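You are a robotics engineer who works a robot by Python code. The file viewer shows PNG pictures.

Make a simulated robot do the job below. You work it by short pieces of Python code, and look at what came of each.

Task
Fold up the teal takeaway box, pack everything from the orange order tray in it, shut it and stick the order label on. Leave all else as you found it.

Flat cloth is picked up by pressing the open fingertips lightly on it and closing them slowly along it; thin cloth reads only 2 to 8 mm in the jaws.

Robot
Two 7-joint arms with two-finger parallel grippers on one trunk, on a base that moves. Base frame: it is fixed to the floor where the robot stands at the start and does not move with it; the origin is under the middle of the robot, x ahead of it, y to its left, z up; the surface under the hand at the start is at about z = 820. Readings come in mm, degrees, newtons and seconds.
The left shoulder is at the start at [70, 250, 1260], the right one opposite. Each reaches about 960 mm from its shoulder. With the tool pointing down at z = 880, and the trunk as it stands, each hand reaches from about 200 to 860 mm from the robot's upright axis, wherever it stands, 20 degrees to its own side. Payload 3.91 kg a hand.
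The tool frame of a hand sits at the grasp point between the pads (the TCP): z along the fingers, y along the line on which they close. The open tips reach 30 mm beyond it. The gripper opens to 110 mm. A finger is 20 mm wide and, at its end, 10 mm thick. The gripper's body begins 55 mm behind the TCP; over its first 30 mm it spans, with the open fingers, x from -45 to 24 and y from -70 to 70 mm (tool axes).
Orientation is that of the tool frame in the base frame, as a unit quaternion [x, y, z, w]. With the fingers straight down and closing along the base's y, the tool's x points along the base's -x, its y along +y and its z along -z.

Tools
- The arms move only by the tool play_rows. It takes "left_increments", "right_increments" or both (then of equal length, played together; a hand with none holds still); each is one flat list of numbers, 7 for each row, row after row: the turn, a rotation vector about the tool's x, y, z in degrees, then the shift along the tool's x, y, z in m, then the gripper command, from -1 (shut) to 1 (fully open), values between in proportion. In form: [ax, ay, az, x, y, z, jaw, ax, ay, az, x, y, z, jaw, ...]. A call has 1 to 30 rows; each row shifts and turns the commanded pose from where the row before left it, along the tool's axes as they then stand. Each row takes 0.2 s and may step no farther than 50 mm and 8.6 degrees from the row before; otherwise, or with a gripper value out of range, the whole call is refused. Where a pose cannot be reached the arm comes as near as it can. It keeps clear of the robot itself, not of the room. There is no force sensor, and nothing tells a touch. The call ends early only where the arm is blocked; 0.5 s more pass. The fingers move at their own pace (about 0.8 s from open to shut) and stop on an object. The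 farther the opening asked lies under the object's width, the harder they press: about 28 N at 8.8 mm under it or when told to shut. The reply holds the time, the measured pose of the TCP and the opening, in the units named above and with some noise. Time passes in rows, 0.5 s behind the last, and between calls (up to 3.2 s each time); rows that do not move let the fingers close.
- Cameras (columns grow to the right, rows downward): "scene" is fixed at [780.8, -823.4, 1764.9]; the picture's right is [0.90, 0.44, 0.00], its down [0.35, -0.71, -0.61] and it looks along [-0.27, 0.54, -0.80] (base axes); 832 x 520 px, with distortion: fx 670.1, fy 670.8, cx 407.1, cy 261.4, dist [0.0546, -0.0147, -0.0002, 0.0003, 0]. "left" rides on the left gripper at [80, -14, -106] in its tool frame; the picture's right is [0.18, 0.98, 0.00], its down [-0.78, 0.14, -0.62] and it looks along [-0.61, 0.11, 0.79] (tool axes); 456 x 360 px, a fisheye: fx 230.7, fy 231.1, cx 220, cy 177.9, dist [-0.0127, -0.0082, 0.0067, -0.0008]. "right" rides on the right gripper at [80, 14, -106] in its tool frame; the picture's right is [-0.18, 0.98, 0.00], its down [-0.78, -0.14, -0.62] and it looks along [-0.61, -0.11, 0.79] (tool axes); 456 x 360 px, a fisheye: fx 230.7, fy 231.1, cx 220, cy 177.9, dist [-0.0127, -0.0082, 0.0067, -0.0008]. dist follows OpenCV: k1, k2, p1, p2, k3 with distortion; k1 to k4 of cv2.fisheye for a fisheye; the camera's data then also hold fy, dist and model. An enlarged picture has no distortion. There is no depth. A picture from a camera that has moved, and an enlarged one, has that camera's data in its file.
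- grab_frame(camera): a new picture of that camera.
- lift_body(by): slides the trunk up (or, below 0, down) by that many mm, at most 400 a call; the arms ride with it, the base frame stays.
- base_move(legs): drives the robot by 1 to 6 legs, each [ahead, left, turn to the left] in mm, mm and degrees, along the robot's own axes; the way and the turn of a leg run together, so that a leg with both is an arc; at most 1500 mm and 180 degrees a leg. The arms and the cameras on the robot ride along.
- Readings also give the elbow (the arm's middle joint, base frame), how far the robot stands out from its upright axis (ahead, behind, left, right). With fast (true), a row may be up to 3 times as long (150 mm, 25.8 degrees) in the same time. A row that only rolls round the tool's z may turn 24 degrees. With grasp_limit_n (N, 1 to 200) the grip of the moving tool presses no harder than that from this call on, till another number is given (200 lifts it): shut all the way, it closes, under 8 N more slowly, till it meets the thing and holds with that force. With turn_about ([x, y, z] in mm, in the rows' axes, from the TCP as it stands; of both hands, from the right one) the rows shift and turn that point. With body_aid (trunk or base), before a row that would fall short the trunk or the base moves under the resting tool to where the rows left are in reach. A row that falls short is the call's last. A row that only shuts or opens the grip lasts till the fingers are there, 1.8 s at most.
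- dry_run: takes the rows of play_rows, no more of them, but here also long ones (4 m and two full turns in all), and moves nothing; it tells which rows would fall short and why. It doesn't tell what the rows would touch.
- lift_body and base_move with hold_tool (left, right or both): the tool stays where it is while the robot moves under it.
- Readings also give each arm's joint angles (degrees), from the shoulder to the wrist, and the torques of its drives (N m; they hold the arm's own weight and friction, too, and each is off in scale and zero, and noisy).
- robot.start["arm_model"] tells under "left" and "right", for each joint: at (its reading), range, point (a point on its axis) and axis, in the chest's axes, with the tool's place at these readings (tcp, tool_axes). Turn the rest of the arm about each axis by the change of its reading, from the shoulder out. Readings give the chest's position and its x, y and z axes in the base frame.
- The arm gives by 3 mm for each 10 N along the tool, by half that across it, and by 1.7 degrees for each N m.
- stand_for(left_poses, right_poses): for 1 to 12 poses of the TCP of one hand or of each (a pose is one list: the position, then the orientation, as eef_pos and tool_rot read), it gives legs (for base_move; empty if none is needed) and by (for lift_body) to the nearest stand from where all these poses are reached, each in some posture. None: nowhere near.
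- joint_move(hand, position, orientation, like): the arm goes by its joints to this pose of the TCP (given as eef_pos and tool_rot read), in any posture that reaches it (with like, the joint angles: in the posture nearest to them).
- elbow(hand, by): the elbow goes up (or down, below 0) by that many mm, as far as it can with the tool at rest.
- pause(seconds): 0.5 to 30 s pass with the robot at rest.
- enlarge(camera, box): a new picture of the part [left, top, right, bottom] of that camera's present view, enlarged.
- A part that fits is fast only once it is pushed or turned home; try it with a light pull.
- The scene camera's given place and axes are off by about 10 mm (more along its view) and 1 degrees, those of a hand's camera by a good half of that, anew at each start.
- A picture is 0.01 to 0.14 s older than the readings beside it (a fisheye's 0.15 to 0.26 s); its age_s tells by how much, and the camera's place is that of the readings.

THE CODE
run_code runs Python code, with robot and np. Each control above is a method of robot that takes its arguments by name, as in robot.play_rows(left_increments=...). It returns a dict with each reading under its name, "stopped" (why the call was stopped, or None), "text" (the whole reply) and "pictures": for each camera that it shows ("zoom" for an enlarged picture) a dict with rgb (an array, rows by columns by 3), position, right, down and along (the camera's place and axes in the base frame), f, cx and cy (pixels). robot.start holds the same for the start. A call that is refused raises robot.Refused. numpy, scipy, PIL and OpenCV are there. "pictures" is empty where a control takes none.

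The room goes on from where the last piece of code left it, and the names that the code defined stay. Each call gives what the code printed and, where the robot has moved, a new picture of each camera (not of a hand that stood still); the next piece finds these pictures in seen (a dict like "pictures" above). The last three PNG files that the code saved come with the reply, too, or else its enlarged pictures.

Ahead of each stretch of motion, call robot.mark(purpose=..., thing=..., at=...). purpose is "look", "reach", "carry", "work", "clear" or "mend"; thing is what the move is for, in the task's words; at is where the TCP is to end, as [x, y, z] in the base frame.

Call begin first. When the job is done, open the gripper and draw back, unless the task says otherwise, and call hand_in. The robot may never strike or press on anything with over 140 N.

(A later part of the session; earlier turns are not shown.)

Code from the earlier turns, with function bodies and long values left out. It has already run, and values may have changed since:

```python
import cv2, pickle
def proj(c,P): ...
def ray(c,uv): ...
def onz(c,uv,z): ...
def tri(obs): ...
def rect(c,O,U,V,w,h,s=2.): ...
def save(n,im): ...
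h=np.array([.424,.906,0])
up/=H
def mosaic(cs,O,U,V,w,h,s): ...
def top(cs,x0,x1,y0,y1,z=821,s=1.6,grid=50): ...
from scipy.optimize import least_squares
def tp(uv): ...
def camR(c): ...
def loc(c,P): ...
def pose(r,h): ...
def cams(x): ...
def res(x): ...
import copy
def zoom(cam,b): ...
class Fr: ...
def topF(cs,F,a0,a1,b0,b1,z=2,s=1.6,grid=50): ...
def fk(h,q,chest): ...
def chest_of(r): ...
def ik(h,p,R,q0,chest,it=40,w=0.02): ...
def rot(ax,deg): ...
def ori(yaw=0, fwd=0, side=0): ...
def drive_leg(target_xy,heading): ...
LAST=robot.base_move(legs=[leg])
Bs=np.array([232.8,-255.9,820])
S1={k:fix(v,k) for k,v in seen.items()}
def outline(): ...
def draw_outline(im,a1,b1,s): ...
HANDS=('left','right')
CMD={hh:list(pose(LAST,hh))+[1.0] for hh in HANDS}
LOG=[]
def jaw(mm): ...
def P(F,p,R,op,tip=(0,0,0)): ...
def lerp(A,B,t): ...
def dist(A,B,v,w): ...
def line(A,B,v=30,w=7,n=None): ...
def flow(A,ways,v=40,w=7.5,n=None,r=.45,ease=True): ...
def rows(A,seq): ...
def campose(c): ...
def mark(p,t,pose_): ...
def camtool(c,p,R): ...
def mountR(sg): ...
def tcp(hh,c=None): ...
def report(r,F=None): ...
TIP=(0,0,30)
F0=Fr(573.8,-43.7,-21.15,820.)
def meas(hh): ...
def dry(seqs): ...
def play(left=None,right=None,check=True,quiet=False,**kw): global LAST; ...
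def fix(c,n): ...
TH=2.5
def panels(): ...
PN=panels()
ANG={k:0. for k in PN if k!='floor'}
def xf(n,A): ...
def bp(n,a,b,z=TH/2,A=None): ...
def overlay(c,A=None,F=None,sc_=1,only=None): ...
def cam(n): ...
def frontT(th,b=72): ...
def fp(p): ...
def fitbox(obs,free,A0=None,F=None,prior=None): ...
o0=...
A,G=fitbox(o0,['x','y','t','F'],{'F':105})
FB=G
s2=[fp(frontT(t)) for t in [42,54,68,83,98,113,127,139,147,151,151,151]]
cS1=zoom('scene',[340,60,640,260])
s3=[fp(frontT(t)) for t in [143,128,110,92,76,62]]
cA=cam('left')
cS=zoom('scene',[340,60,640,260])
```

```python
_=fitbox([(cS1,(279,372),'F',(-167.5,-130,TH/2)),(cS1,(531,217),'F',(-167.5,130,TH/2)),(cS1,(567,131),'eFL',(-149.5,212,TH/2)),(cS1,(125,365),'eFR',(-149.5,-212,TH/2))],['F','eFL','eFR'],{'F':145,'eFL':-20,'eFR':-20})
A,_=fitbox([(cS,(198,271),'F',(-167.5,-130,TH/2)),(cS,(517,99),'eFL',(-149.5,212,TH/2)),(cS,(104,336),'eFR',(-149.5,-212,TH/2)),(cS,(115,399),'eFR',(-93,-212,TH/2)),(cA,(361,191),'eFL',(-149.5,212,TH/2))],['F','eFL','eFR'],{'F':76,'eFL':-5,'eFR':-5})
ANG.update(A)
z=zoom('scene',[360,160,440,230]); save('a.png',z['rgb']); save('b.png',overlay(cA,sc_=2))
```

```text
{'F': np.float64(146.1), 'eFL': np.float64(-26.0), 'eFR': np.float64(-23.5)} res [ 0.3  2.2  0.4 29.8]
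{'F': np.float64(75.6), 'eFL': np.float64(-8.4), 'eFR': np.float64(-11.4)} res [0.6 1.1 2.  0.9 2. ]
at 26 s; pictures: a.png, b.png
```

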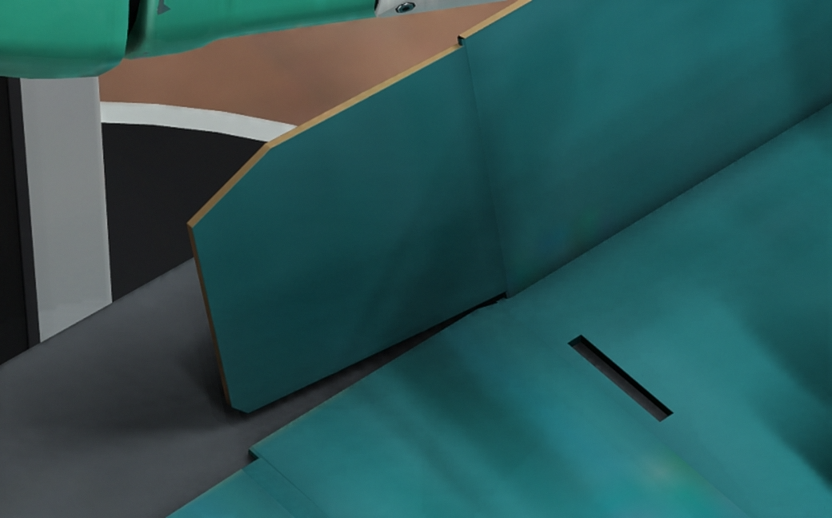

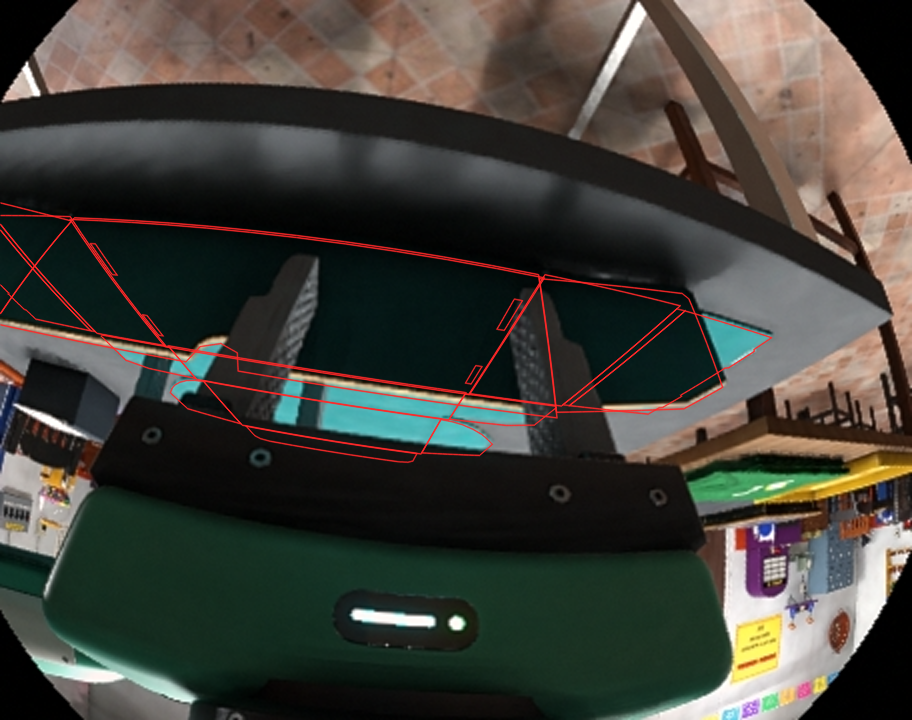

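```python
def boxpts(x0,x1,y0,y1,z0,z1,d=5):
    g=[np.linspace(a,b,max(2,int(abs(b-a)/d)+1)) for a,b in ((x0,x1),(y0,y1),(z0,z1))]
    X=np.stack(np.meshgrid(*g,indexing='ij'),-1); m=np.zeros(X.shape[:3],bool); m[[0,-1]]=True; m[:,[0,-1]]=True; m[:,:,[0,-1]]=True
    return X[m]
_body=np.vstack([boxpts(-24,24,-58,58,-115,-55,7),boxpts(-48,-24,-22,22,-118,-62,7),boxpts(-40,40,-40,40,-160,-115,9),boxpts(-48,48,-48,48,-235,-160,12)])
def gparts(hh,op):
    s=1 if hh=='right' else -1; w=op/2; o={}
    for n,k in (('f+',1),('f-',-1)):
        o[n]=np.vstack([boxpts(-10,10,k*w,k*(w+10),5,30,3.4),boxpts(-10,10,k*w,k*(w+15),-40,5,5),boxpts(-13,13,k*w,k*(w+16),-62,-40,6)])
    o['body']=_body; o['cam']=np.vstack([boxpts(72,116,14*s-19,14*s+19,-146,-98,7),boxpts(35,80,14*s-8,14*s+8,-150,-132,8)])
    return o
def seg_d(Q,a,b):
    t=np.clip((Q-a)@(b-a)/((b-a)@(b-a)),0,1); return np.linalg.norm(Q-a-t[:,None]*(b-a),axis=1)
def pan_d(n,Q,A):
    R,t=xf(n,A); L=(Q-t)@R; pl=np.array(PN[n][3],float); q=L[:,:2]
    de=np.min([seg_d(q,pl[i],pl[(i+1)%len(pl)]) for i in range(len(pl))],0)
    ins=np.zeros(len(q),bool)
    for i in range(len(pl)):
        a,b=pl[i],pl[(i+1)%len(pl)]
        if a[1]!=b[1]: ins^=((a[1]>q[:,1])!=(b[1]>q[:,1]))&(q[:,0]<(b[0]-a[0])*(q[:,1]-a[1])/(b[1]-a[1])+a[0])
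    return np.hypot(np.where(ins,0,de),L[:,2]-TH/2)-TH/2
from scipy.spatial import cKDTree
SIGN=np.array([Bs+up*v-h*u_+[0,8,0] for u_ in range(0,430,10) for v in range(0,296,10)])
DISP=Fr(*F0.w([212,-298,0])[:2],-25.2,820.).w(boxpts(-66,66,-70,70,0,74,8))
OBST={'sign':cKDTree(SIGN),'dispenser':cKDTree(DISP)}
def gworld(hh,ps): return {k:v@ps[1].T+ps[0] for k,v in gparts(hh,(ps[2]+1)*55).items()}
def check(hh,seq,As=None,other=None,thr=6,skip=(),F=None):
    F=F or FB; res={}
    oh='left' if hh=='right' else 'right'
    for i,ps in enumerate(seq):
        A={**ANG,**((As[min(i,len(As)-1)] if isinstance(As,list) else As) or {})}
        op=other[min(i,len(other)-1)] if other else CMD[oh]
        T=cKDTree(np.vstack(list(gworld(oh,op).values())))
        for k,W in gworld(hh,ps).items():
            Q=F.l(W); ds={n:pan_d(n,Q,A).min() for n in PN if (k,n) not in skip and n not in skip}
            ds['table']=Q[:,2].min(); ds['other hand']=T.query(W)[0].min()-5
            for n,t in OBST.items(): ds[n]=t.query(W)[0].min()-10
            for n,d in ds.items():
                if d<thr: res.setdefault((k,n),[]).append((i,round(float(d),1)))
    for k,v in res.items(): print('  ',hh,k,v if len(v)<7 else [v[0],'...',min(v,key=lambda e:e[1]),'...',v[-1]])
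    if not res: print('  ',hh,'clear')
def armcheck(hh,seq,step=3):
    q=np.array(LAST[hh+'_joint angles']); ch=chest_of(LAST); out=[]
    for ps in seq[::step]+[seq[-1]]:
        q,ep,er,pts=ik(hh,ps[0],ps[1],q,ch,w=0.004)
        d=min(seg_d(SIGN,pts[3],pts[5]).min(),seg_d(SIGN,pts[1],pts[3]).min())
        out.append((np.round(q).astype(int).tolist(),round(ep),round(d)))
    for o in out: print('    ',o)
RL=ori(0,0,-3.5); OPL=96
def padtip(s,op): return (0,s*op/2,30)
gL=P(FB,[258,197,22],RL,OPL,tip=padtip(1,OPL))
seqL=flow(CMD['left'],[P(FB,[-150,100,125],ori(0,15),80,tip=TIP),P(FB,[120,150,120],ori(),OPL,tip=TIP),gL],v=45)
gR=P(FB,[258,-62,-4],ori(),80,tip=TIP); gR0=P(FB,[258,-62,9],ori(),80,tip=TIP)
seqR=flow(CMD['right'],[P(FB,[38,-45,35],ori(),110,tip=TIP),P(FB,[256,-62,38],ori(),80,tip=TIP),gR0],v=40)+line(gR0,gR,n=3)
print(len(seqL),len(seqR)); check('left',seqL,other=seqR); check('right',seqR,other=seqL); print(dry(dict(left=seqL,right=seqR)))
```

```text
14 12
   left clear
   right ('f+', 'lid') [(9, 2.2), (10, -0.3), (11, 0.4)]
   right ('f+', 'table') [(9, 4.7), (10, 0.3), (11, -4.0)]
   right ('f-', 'lid') [(9, 2.2), (10, -0.3), (11, 0.4)]
   right ('f-', 'table') [(9, 4.7), (10, 0.3), (11, -4.0)]
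True
at 26 s; pictures: scene
```

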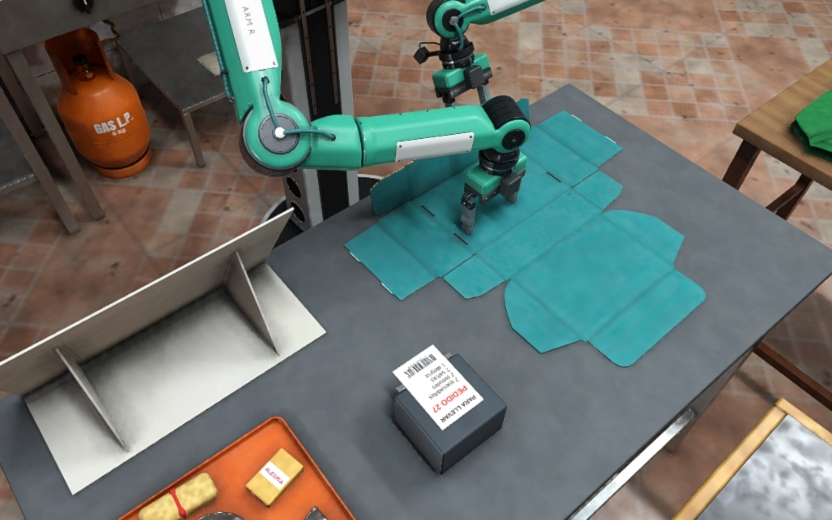

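```python
mark('reach','teal takeaway box lid flap',gL); play(left=seqL,right=seqR)
Zc=[zoom('left',b) for b in ([230,60,370,200],[200,0,400,120])]
im=topF([cam('left')]+Zc,FB,130,350,40,260,z=2.5,s=4.5,grid=20); save('a.png',draw_outline(im,350,260,4.5))
save('b.png',overlay(zoom('scene',[340,100,740,400])))
```

```text
left at [257.09 150.54  55.98] err [-0.91 -0.38  1.11] [0.27 0.1  0.12] | read [256.38 151.86  55.5 ] open 94.9 
    q [  70.   13. -100.   44.   90.  -64.   30.] elbow [-42. 322. 402.] tq [28.23, 0.21, 4.64, 0.62, -0.01, -0.52, -0.3]
right at [258.35 -60.92  34.01] err [0.35 1.08 8.01] [ 0.    0.21 -0.1 ] | read [257.95 -59.08  32.8 ] open 80.1 
    q [  59.    1.  -72.   33. -121.   73. -147.] elbow [ -46. -239.  343.] tq [20.39, -2.28, 3.18, 3.69, 0.37, -0.97, -0.14]
at 29 s; pictures: scene, right, left, a.png, b.png
```

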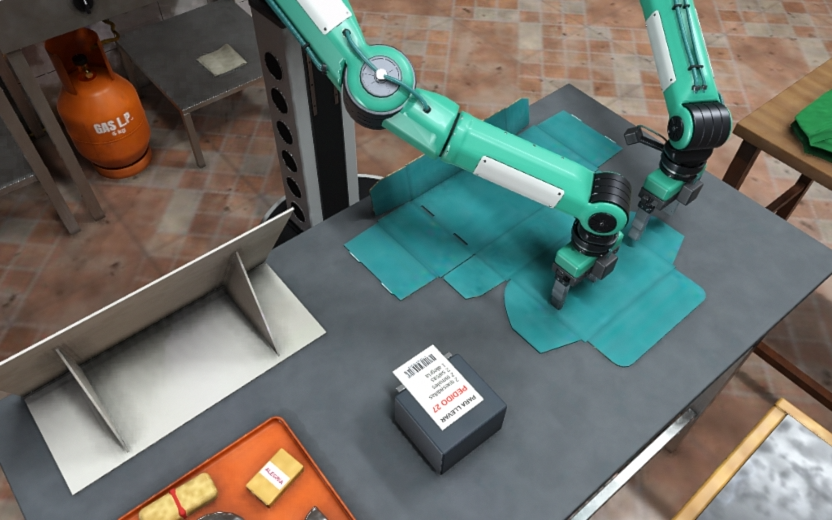

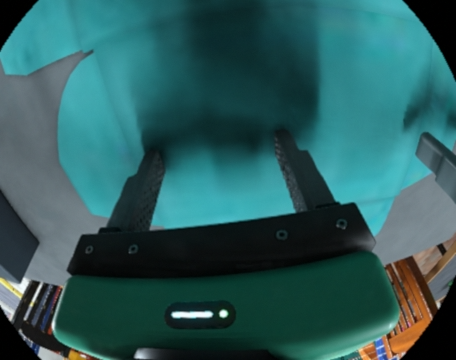

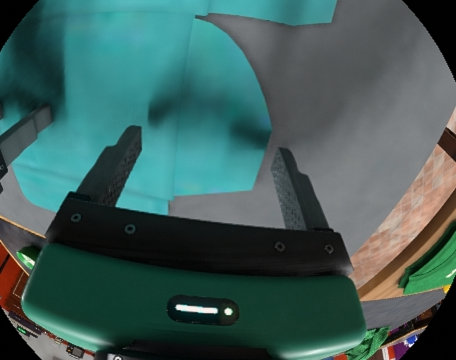

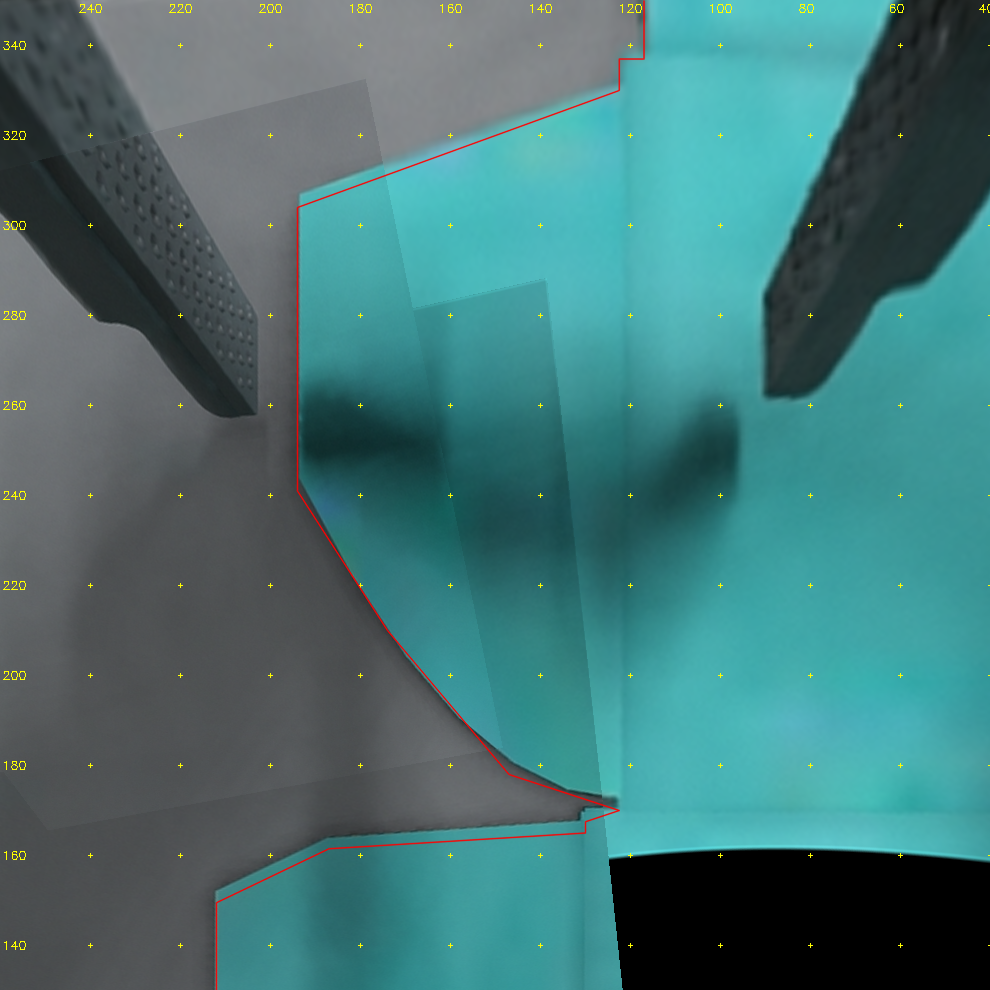

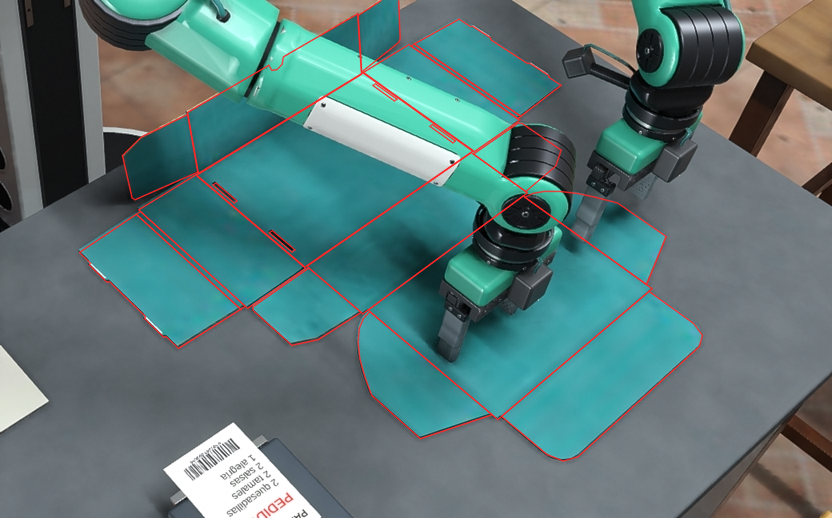

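```python
g0=P(FB,[266,197,6],RL,OPL,tip=padtip(1,OPL)); g1=P(FB,[266,196.5,-0.6],RL,OPL,tip=padtip(1,OPL))
mark('reach','teal takeaway box lid flap',g1)
gs=[g1[0],g1[1],-1.]
play(left=[g0]+line(g0,g1,n=2),quiet=True)
play(left=[gs],grasp_limit_n=3.5)
z=zoom('left',[240,110,320,190]); save('a.png',cv2.resize(z['rgb'],None,fx=1.6,fy=1.6))
```

```text
left at [266.58 153.01  33.59] err [0.58 2.59 1.32] [-0.29 -0.02 -0.15] | read [266.76 153.78  31.8 ] open 82.0 
    q [ 67.   9. -99.  35.  90. -63.  25.] elbow [-48. 294. 383.] tq [26.38, -3.9, 4.24, 2.61, 0.86, 0.08, -0.35]
right at [258.41 -61.03  34.03] err [0.41 0.97 8.03] [ 0.   0.2 -0.1] | read [257.95 -59.08  32.8 ] open 80.1 
    q [  59.    1.  -72.   33. -121.   73. -147.] elbow [ -48. -239.  344.] tq [20.51, -2.83, 3.03, 3.65, 0.32, -0.86, -0.13]
at 38 s; pictures: scene, left, a.png
```

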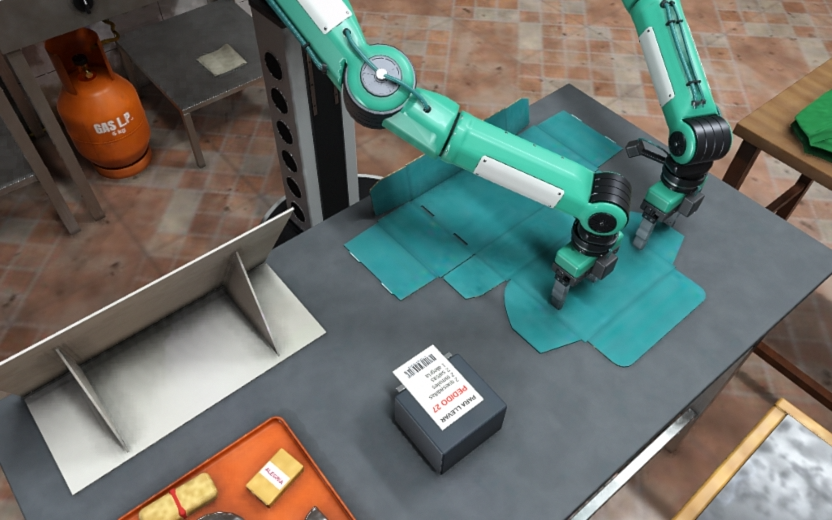

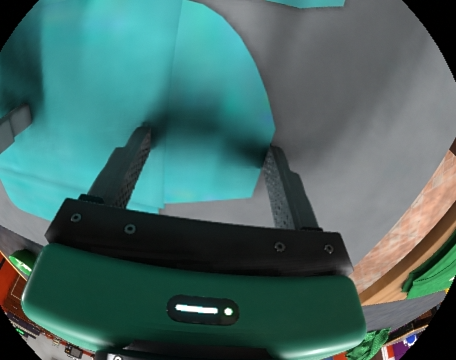

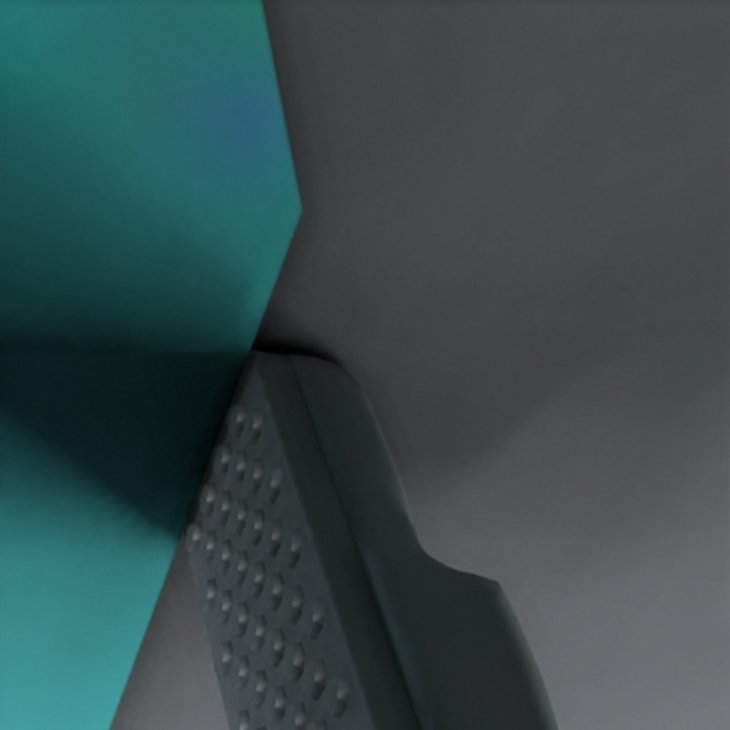

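```python
def shift(ps,d,op=None,F=None):
    F=F or FB; return [ps[0]+F.R@np.asarray(d,float),ps[1],ps[2] if op is None else jaw(op)]
c0=CMD['left']
seq=[shift(c0,[0,-71*(1-np.cos(np.radians(t))),1+71*np.sin(np.radians(t))]) for t in (4,12,22,33,44,53,58)]
mark('work','teal takeaway box lid flap',seq[-1]); play(left=seq)
cS=zoom('scene',[540,130,740,300]); save('a.png',overlay(cS,{'dL':58})); save('b.png',overlay(cam('left'),{'dL':58},sc_=2))
```

```text
left at [266.43 118.17  93.97] err [0.43 1.13 0.48] [-0.01 -0.03 -0.15] | read [265.39 118.2   94.  ] open 62.8 
    q [  73.   11. -100.   45.   90.  -67.   33.] elbow [-35. 308. 421.] tq [29.24, 1.21, 5.42, 0.28, -0.04, -0.65, -0.3]
right at [258.48 -61.06  33.98] err [0.48 0.94 7.98] [-0.01  0.23 -0.1 ] | read [258.08 -59.14  32.8 ] open 80.1 
    q [  59.    1.  -72.   33. -121.   73. -147.] elbow [ -48. -239.  344.] tq [20.43, -2.25, 2.84, 3.32, 0.09, -0.85, -0.09]
at 45 s; pictures: scene, left, a.png, b.png
```

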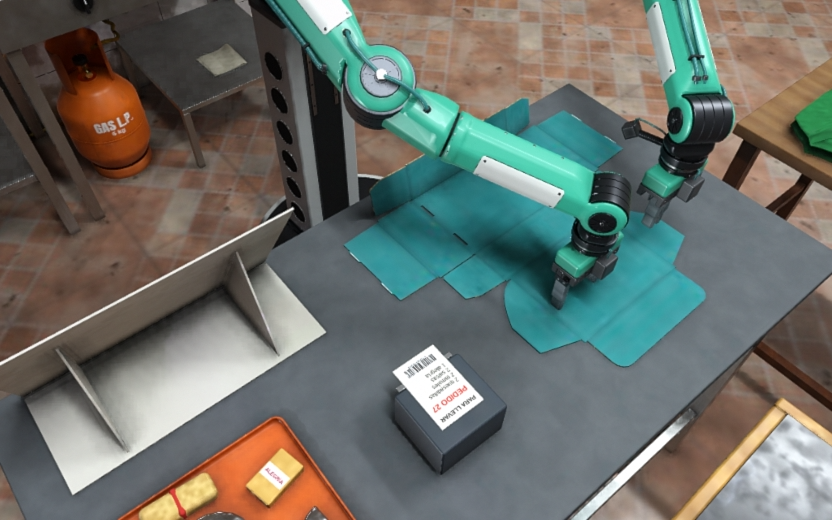

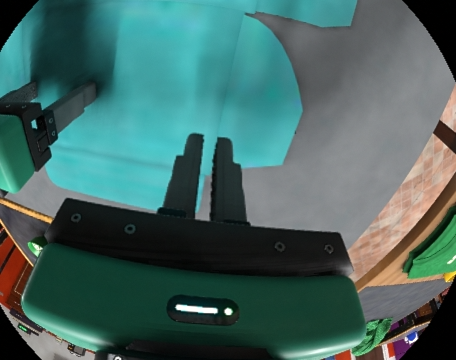

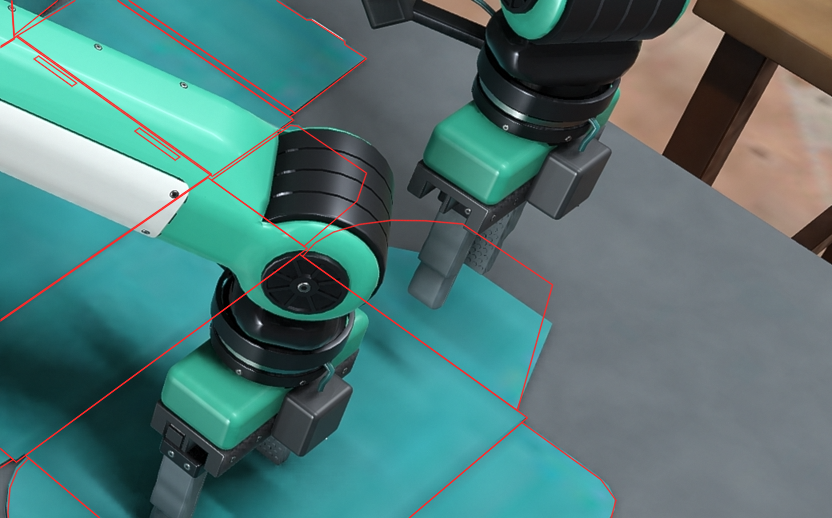

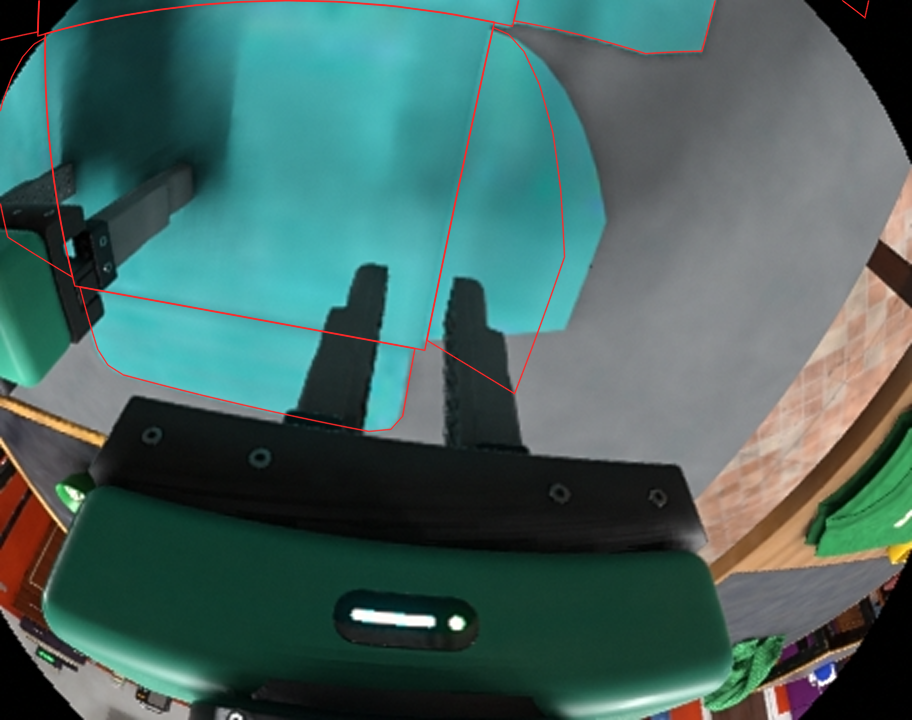

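```python
cS=zoom('scene',[630,195,720,290]); cL=zoom('left',[225,0,335,180]); cR=cam('right')
save('a.png',overlay(cS)); save('b.png',overlay(cL,sc_=2))
print(LAST['text'])
z=zoom('scene',[535,270,585,320]); save('c.png',z['rgb'])
```

```text
time_s: 41.4
left_eef_pos: [822.6, 90.1, 914.0]
left_tool_rot: [0.2, 0.979, -0.03, -0.005]
left_opening: 62.8
left_joint angles: [72.7, 11.1, -99.6, 45.1, 89.6, -66.8, 33.2]
left_joint torques: [29.24, 1.21, 5.42, 0.28, -0.04, -0.65, -0.3]
left_elbow: [620.9, 382.4, 1240.6]
right_eef_pos: [746.4, -70.2, 852.8]
right_tool_rot: [0.199, 0.98, 0.0, -0.002]
right_opening: 80.1
right_joint angles: [59.2, 0.8, -71.6, 32.8, -121.4, 73.4, -146.7]
right_joint torques: [20.43, -2.25, 2.84, 3.32, 0.09, -0.85, -0.09]
right_elbow: [394.1, -115.6, 1164.0]
left joints allow a turn about the tool's z of: [200.0, -140.0]
trunk travel left (down, up): [-797.0, 143.0]
robot x, y, heading: [91.4, 260.6, -21.1]
stands out: [799.0, 290.0, 387.0, 320.0]
chest position: [97.4, 256.1, 1360.8]
chest axes: [[0.9316, -0.3636, -0.0035], [0.3636, 0.9316, -0.0001], [0.0033, -0.0011, 1.0]]
at 45 s; pictures: a.png, b.png, c.png
```

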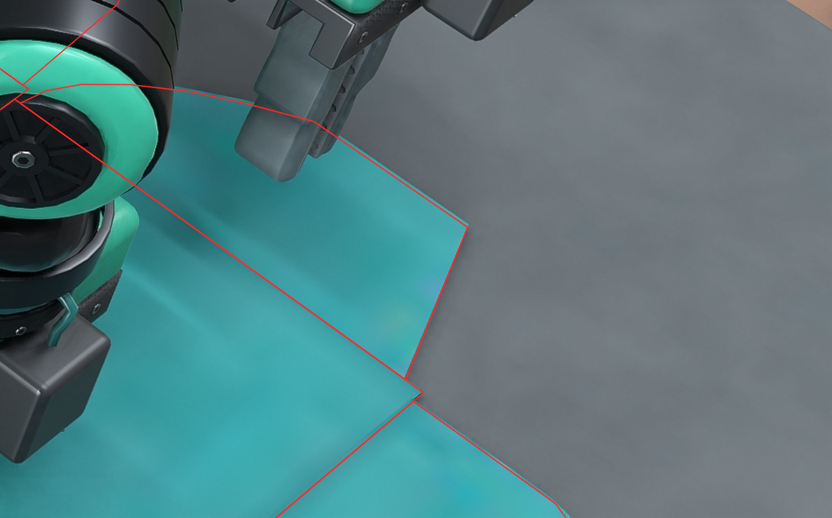

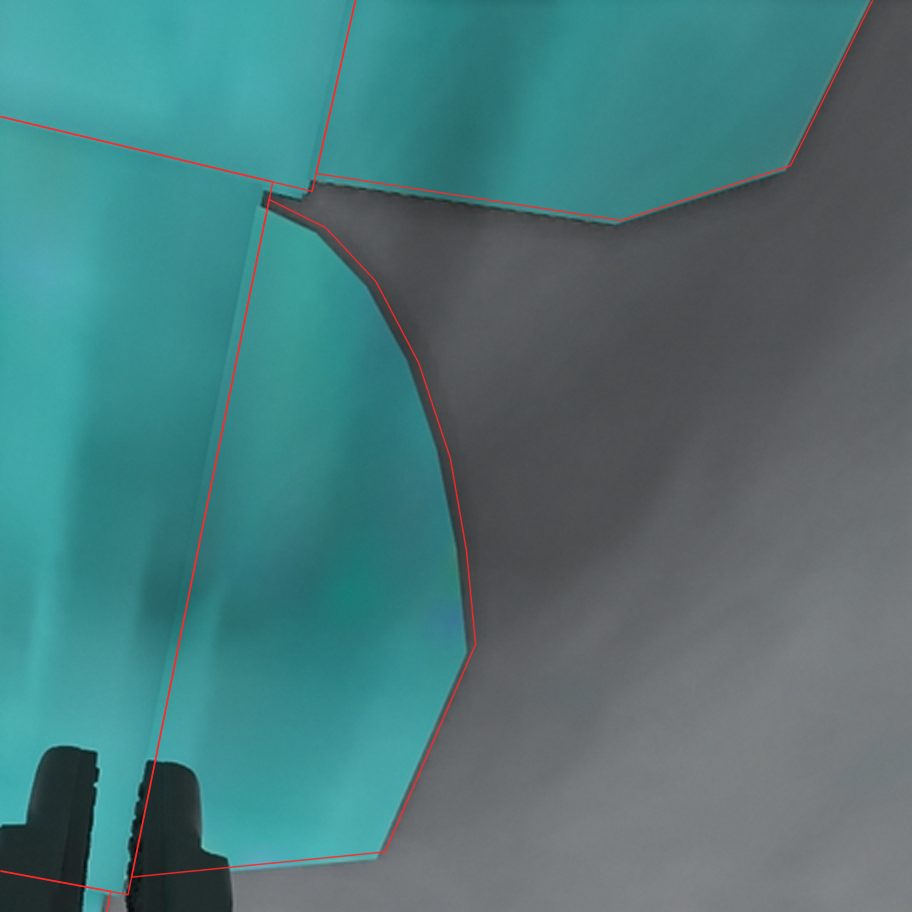

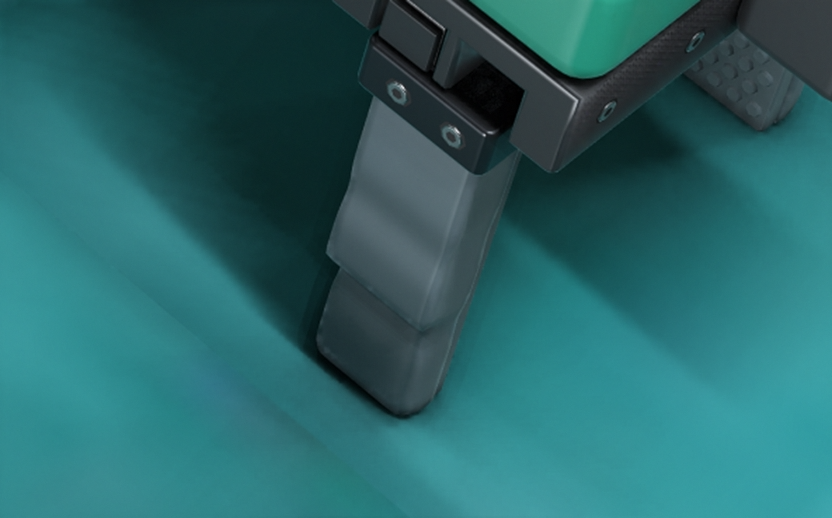

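```python
cS=cam('scene')
for uv in [(570,85),(700,172),(831,261)]: print('edge',FB.l(onz(cS,uv,820)))
# neighbour table corner from scene and left camera (second stand picture)
print(tri([(cS,(735,125)),(S1['left'],(381,162))]))
p,_=tri([(cS,(735,125)),(S1['left'],(381,162))]); print(FB.l(p))
save('a.png',cv2.resize(S1['left']['rgb'],None,fx=2.5,fy=2.5,interpolation=cv2.INTER_CUBIC))
z=zoom('scene',[660,40,832,260]); save('b.png',z['rgb'])
def force(hh,r1,r0):
    pt,Rt,pts,axs=fk(hh,r1[hh+'_joint angles'],chest_of(r1)); J=np.cross(axs,pt+Rt@[0,0,30]-pts)/1000
    dt=np.array(r1[hh+'_joint torques'])-np.array(r0[hh+'_joint torques']); return FB.R.T@-np.linalg.lstsq(J,dt,rcond=None)[0]
print(len(LOG))
```

```text
edge [-132.    381.24    0.  ]
edge [222.16 363.18   0.  ]
edge [503.28 343.32   0.  ]
(array([915.39, 536.67, 794.92]), [6.3, 6.3])
[175.81 565.43 -25.08]
14
at 45 s; pictures: a.png, b.png
```

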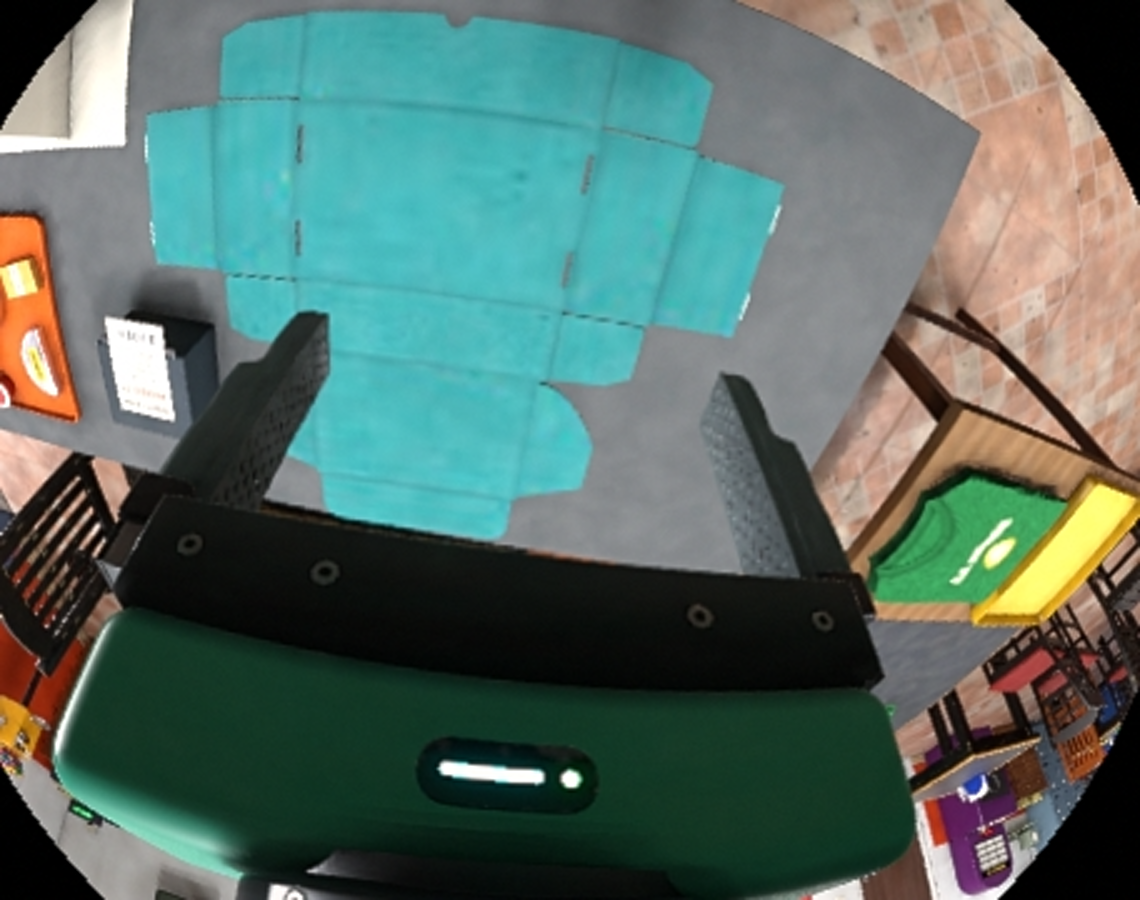

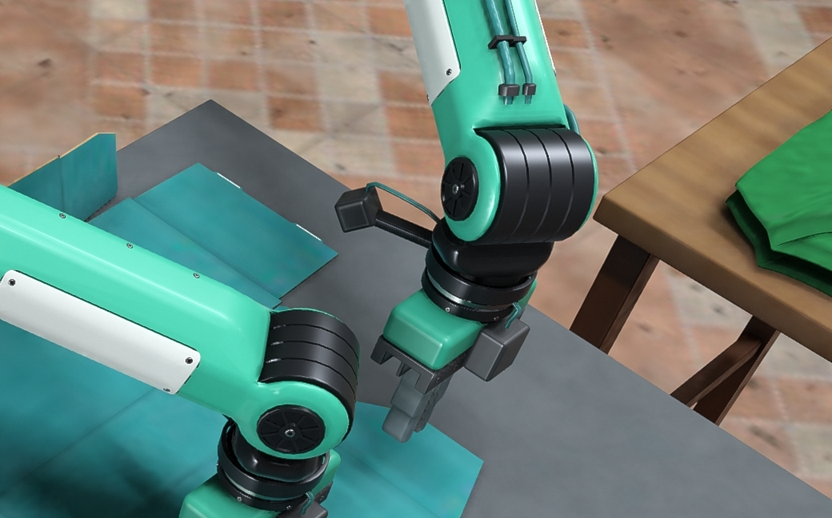

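```python
def base(leg,**kw):
    global LAST
    x0,y0,t0=LAST['robot x, y, heading']; c0=np.array(LAST['chest position'])
    r=robot.base_move(legs=[[float(v) for v in leg]],**kw); x1,y1,t1=r['robot x, y, heading']; Rz=rot('z',t1-t0)
    for hh in HANDS:
        if kw.get('hold_tool') in (hh,'both'): continue
        CMD[hh][0]=Rz@(CMD[hh][0]-[x0,y0,0])+[x1,y1,0]; CMD[hh][1]=Rz@CMD[hh][1]
    LAST=r; LOG.append((copy.deepcopy(CMD),r)); print(r['stopped'],r['robot x, y, heading'],r['chest position'],r['trunk travel left (down, up)'])
    return np.array([x1-x0,y1-y0,0]),t1-t0
robot.mark(purpose='carry',thing='teal takeaway box',at=[float(v) for v in CMD['right'][0]+F0.R@[3,195,0]])
dv,dt=base([3,195,0])
FB=Fr(*(FB.o+dv)[:2],FB.ang+dt,820.); report(LAST)
cS=zoom('scene',[400,10,800,330]); save('a.png',overlay(cS)); cL=cam('left'); save('b.png',overlay(cL,sc_=2))
```

```text
stopped in leg 1: the robot was blocked; the commanded pose is now the measured one [103.0, 285.4, -21.0] [109.3, 283.3, 1361.4] [-796.0, 144.0]
left at [266.63 118.4   94.61] err [0.65 0.53 1.12] [0.32 0.01 0.11] | read [266.1  120.13  93.5 ] open 0.3 
    q [ 73.  11. -99.  46.  89. -67.  33.] elbow [-36. 311. 419.] tq [28.48, 0.25, 5.76, 0.33, 0.06, -0.63, -0.4]
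right at [256.77 -60.42  33.27] err [-1.21  0.76  7.27] [0.2  0.13 0.21] | read [257.93 -58.96  33.6 ] open 80.1 
    q [  59.    1.  -72.   34. -122.   74. -146.] elbow [ -49. -239.  342.] tq [26.14, -2.71, 4.48, 4.95, 0.19, -0.15, -0.13]
at 47 s; pictures: scene, right, left, a.png, b.png
```

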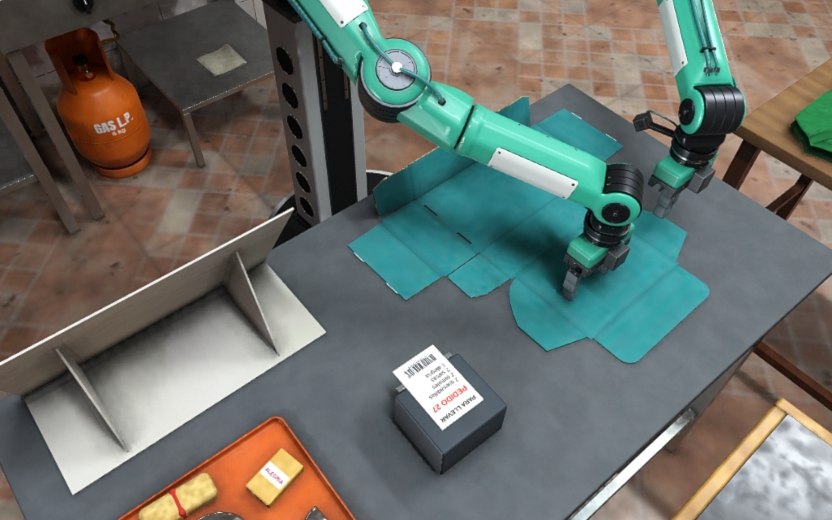

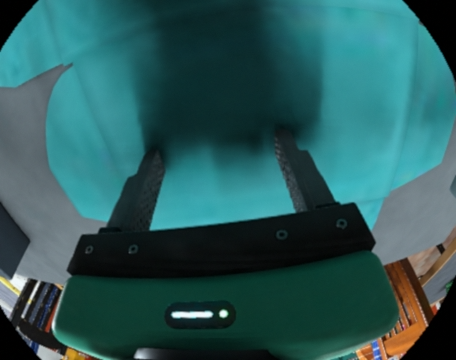

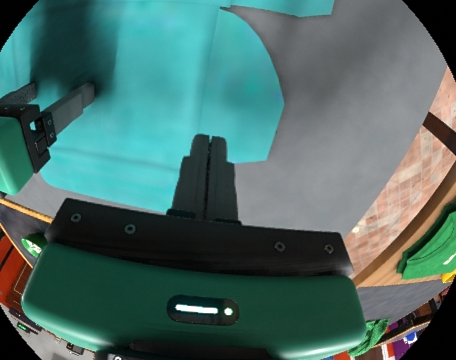

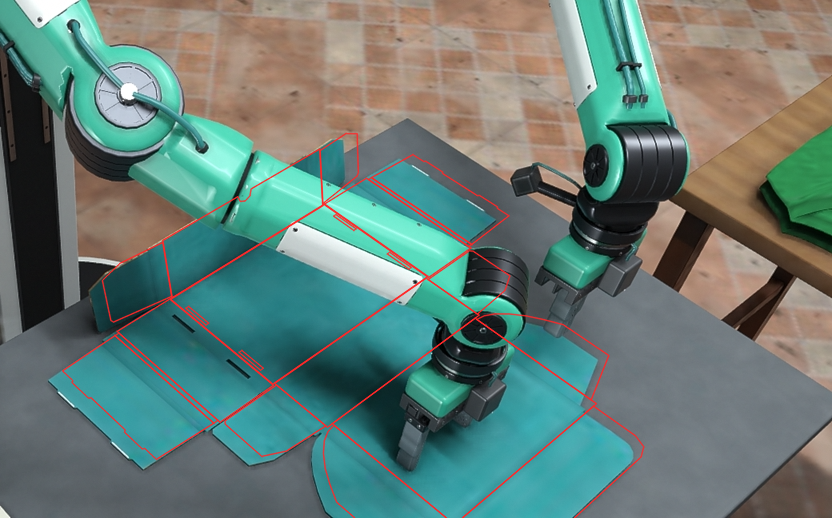

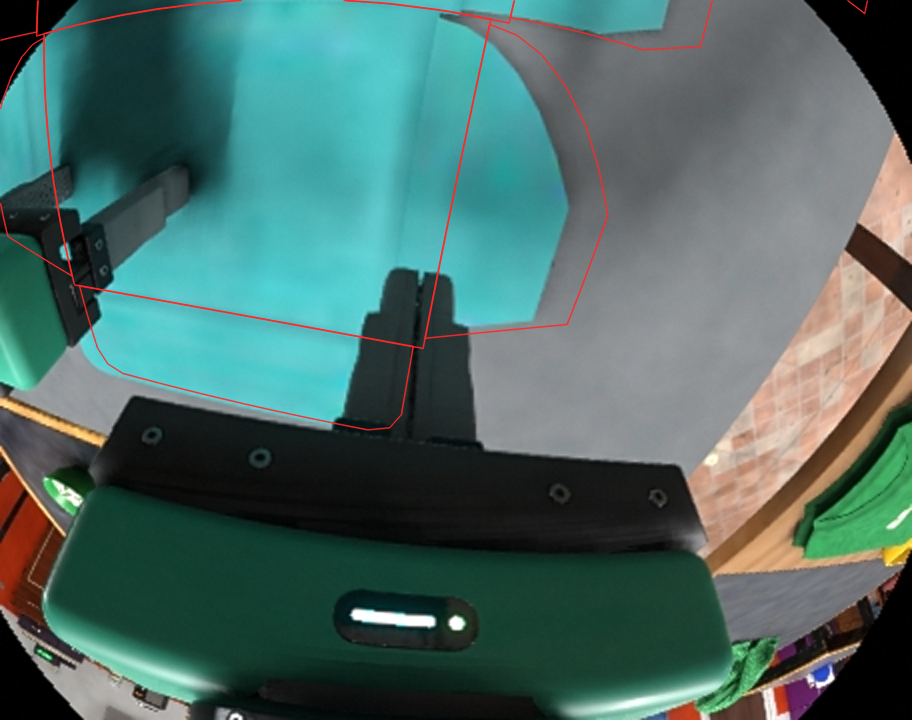

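```python
for hh in HANDS: CMD[hh][:2]=meas(hh)
o0=[(cS,(49,380),'iR',(-80.5,-300,TH)),(cS,(143,468),'iR',(80.5,-300,TH)),(cS,(496,219),'iL',(80.5,300,TH)),(cS,(173,316),'floor',(-63,-127,TH)),(cS,(250,377),'floor',(63,-127,TH)),(cS,(247,465),'eBR',(149.5,-212,TH)),(cS,(598,355),'dL',(304,194,TH)),(cS,(343,141),'eFL',(-149.5,212,TH/2)),(cS,(88,288),'eFR',(-149.5,-212,TH/2))]
A,G=fitbox(o0,['x','y','t','F']); FB=G
up_=shift(CMD['right'],[0,0,30],op=110)
mark('mend','teal takeaway box',up_); play(right=line(CMD['right'],shift(CMD['right'],[0,0,12]),n=1)+[up_],quiet=True)
robot.mark(purpose='reach',thing='teal takeaway box',at=[float(v) for v in CMD['right'][0]+F0.R@[35,170,0]])
dv,dt=base([35,170,0]); report(LAST)
cS=zoom('scene',[330,30,750,380]); save('a.png',overlay(cS)); print(FB.l([*LAST['robot x, y, heading'][:2],820]))
```

```text
{'x': np.float64(-1.9), 'y': np.float64(-20.0), 't': np.float64(0.7), 'F': np.float64(76.6)} res [1.2 0.6 0.2 1.3 1.3 2.4 4.8 3.3 1.1]
None [200.0, 430.5, -21.5] [204.9, 428.5, 1360.2] [-796.0, 144.0]
left at [301.69 306.2   92.83] err [-3.88  5.4  -1.23] [ 0.06  0.13 -0.53] | read [301.37 306.3   92.  ] open 0.3 
    q [ 72.  11. -99.  46.  89. -67.  33.] elbow [ -0. 499. 421.] tq [28.86, 0.1, 5.41, 0.85, 0.05, -0.55, -0.33]
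right at [290.54 126.83  63.11] err [-2.41  4.76 -0.32] [ 0.07  0.18 -0.45] | read [289.24 126.97  64.1 ] open 110.2 
    q [  60.    4.  -72.   41. -121.   77. -143.] elbow [-11. -68. 349.] tq [26.52, -0.48, 5.21, 5.01, 0.07, -0.04, -0.1]
[-437.44  185.95    0.  ]
at 51 s; pictures: scene, right, left, a.png
```

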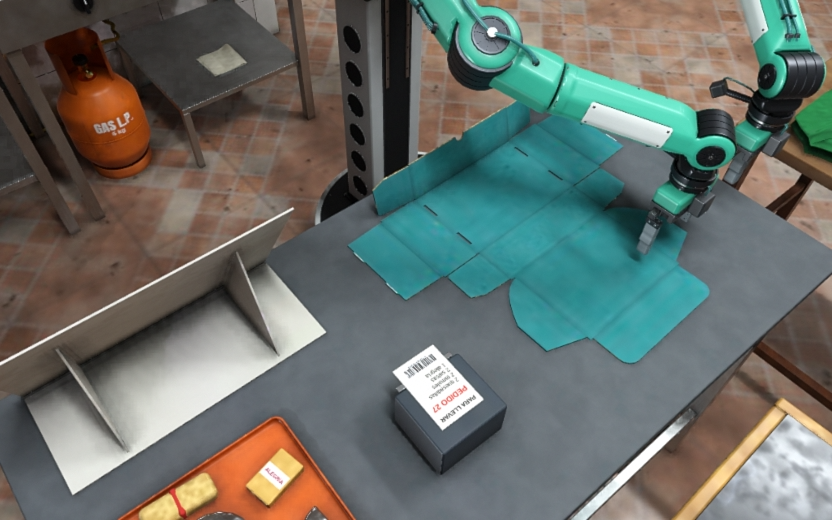

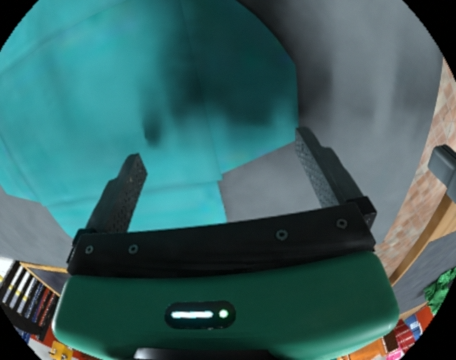

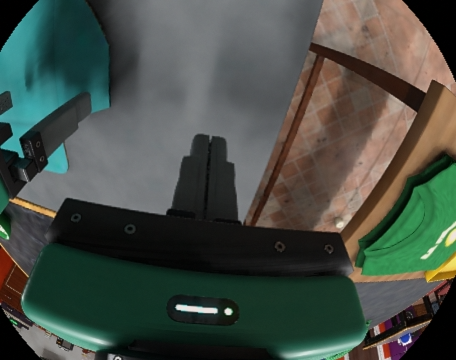

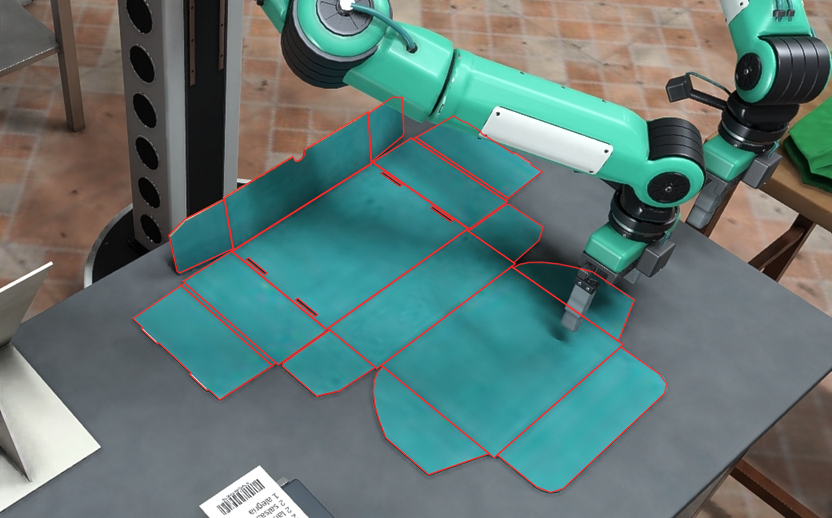

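```python
def sync(hh,k=1.):
    p,R=meas(hh); CMD[hh][:2]=lerp([CMD[hh][0],CMD[hh][1],0],[p,R,0],k)[:2]
for hh in HANDS: sync(hh)
cS=cam('scene'); TE=[onz(cS,uv,820) for uv in [(570,85),(831,261)]]
def edge_b(F,a): p,q=F.l(TE[0]),F.l(TE[1]); return p[1]+(a-p[0])*(q[1]-p[1])/(q[0]-p[0])
print(edge_b(FB,266),edge_b(FB,0),FB.l(TE[0]))
F2=Fr(*FB.w([-12,edge_b(FB,254)-194+38,0])[:2],FB.ang,820.); print(FB.l(F2.o),edge_b(F2,266),edge_b(F2,0),F2.l(TE[0]))
RH=ori(0,12); HT=(10,0,30)
h0=P(FB,[-38,-40,12],RH,110,tip=HT); h1=P(FB,[-38,-40,-6],RH,110,tip=HT); h2=P(F2,[-38,-40,-6],RH,110,tip=HT)
seqR=flow(CMD['right'],[P(FB,[-25,-35,45],RH,110,tip=HT),h0],v=42)+line(h0,h1,n=3)
seqR2=flow(h1,[h2],v=22)
DA=262
def dustpose(F,t,n,op,d=32,A=None,a=DA):
    A={**ANG,**(A or {}),'dL':d}; R,tt=xf('dL',A)
    return P(F,R@np.array([a,122.5+t,TH/2+n])+tt,R@ori(0,0,-90),op,tip=TIP)
gpre=dustpose(F2,95,-24,48)
seqL=flow(CMD['left'],[P(F2,[DA,215,75],ori(0,0,-35),48,tip=TIP),gpre],n=len(seqR))
grab=[dustpose(F2,*v) for v in [(75,-24,48),(55,-24,48),(40,-23,46),(38,-16,32),(37,-8,18),(35,-2,6),(33,0,0)]]
KEY=np.array([(0,0,32),(15,9,30),(40,15,25),(70,4,20),(95,-18,18),(115,-32,16),(146,-50,16)],float)
def backseq(F,u0,u1,n):
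    As=[];S=[]
    for u in np.linspace(u0,u1,n+1)[1:]:
        b_,l_,d_=[np.interp(u,KEY[:,0],KEY[:,i]) for i in range(3)]; As.append({'B':b_,'lid':l_,'dL':d_}); S.append(dustpose(F,33,0,0,d_,As[-1]))
    return S,As
S,As=backseq(F2,0,146,26)
check('right',seqR,other=seqL); check('left',S,As,other=[h2],skip=['dL'],F=F2,thr=12); check('right',[h2]*len(As),As,other=S,skip=['floor'],F=F2,thr=12)
print(dry(dict(right=seqR+seqR2))); print(dry(dict(left=seqL+grab))); print(dry(dict(left=[seqL[5],gpre,grab[2],grab[-1]]+S)))
armcheck('left',[gpre,grab[2]]+S); armcheck('right',seqR+seqR2,5)
```

```text
347.0179811334382 366.4187268836998 [-126.11  375.62    0.  ]
[-12.   191.89   0.  ] 156.0 175.4007457502616 [-114.11  183.72    0.  ]
   right ('f+', 'floor') [(12, 3.5), (13, -0.8), (14, -1.0)]
   right ('f-', 'floor') [(12, 3.5), (13, -0.8), (14, -1.0)]
   right ('f+', 'table') [(13, 0.0), (14, -6.0)]
   right ('f-', 'table') [(13, 0.0), (14, -6.0)]
   left clear
   right ('f+', 'table') [(0, -6.0), '...', (0, -6.0), '...', (25, -6.0)]
   right ('f-', 'table') [(0, -6.0), '...', (0, -6.0), '...', (25, -6.0)]
True
True
True
     ([52, 26, -68, 33, 130, -73, -21], 0, 992)
     ([45, 33, -64, 59, 127, -53, -24], 0, 993)
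     ([36, 40, -55, 77, 127, -43, -42], 0, 988)
     ([25, 43, -45, 86, 130, -41, -61], 0, 987)
     ([18, 43, -38, 92, 132, -42, -73], 0, 989)
     ([12, 44, -33, 96, 133, -44, -80], 0, 990)
     ([8, 44, -30, 99, 133, -45, -83], 0, 991)
     ([2, 43, -27, 101, 133, -48, -91], 0, 992)
     ([-4, 41, -23, 102, 133, -50, -100], 0, 991)
     ([-10, 38, -19, 102, 132, -54, -111], 0, 990)
     ([-10, 38, -18, 102, 132, -54, -110], 0, 990)
     ([60, 7, -73, 46, -121, 78, -141], 0, 363)
     ([49, 35, -77, 95, -130, 79, -119], 0, 209)
     ([37, 54, -81, 120, -146, 73, -106], 0, 229)
     ([36, 52, -83, 117, -149, 70, -105], 0, 226)
     ([36, 38, -85, 114, -152, 80, -99], 0, 214)
     ([37, 26, -86, 109, -153, 86, -95], 0, 250)
     ([38, 26, -87, 109, -153, 85, -94], 0, 249)
at 51 s; pictures: scene
```

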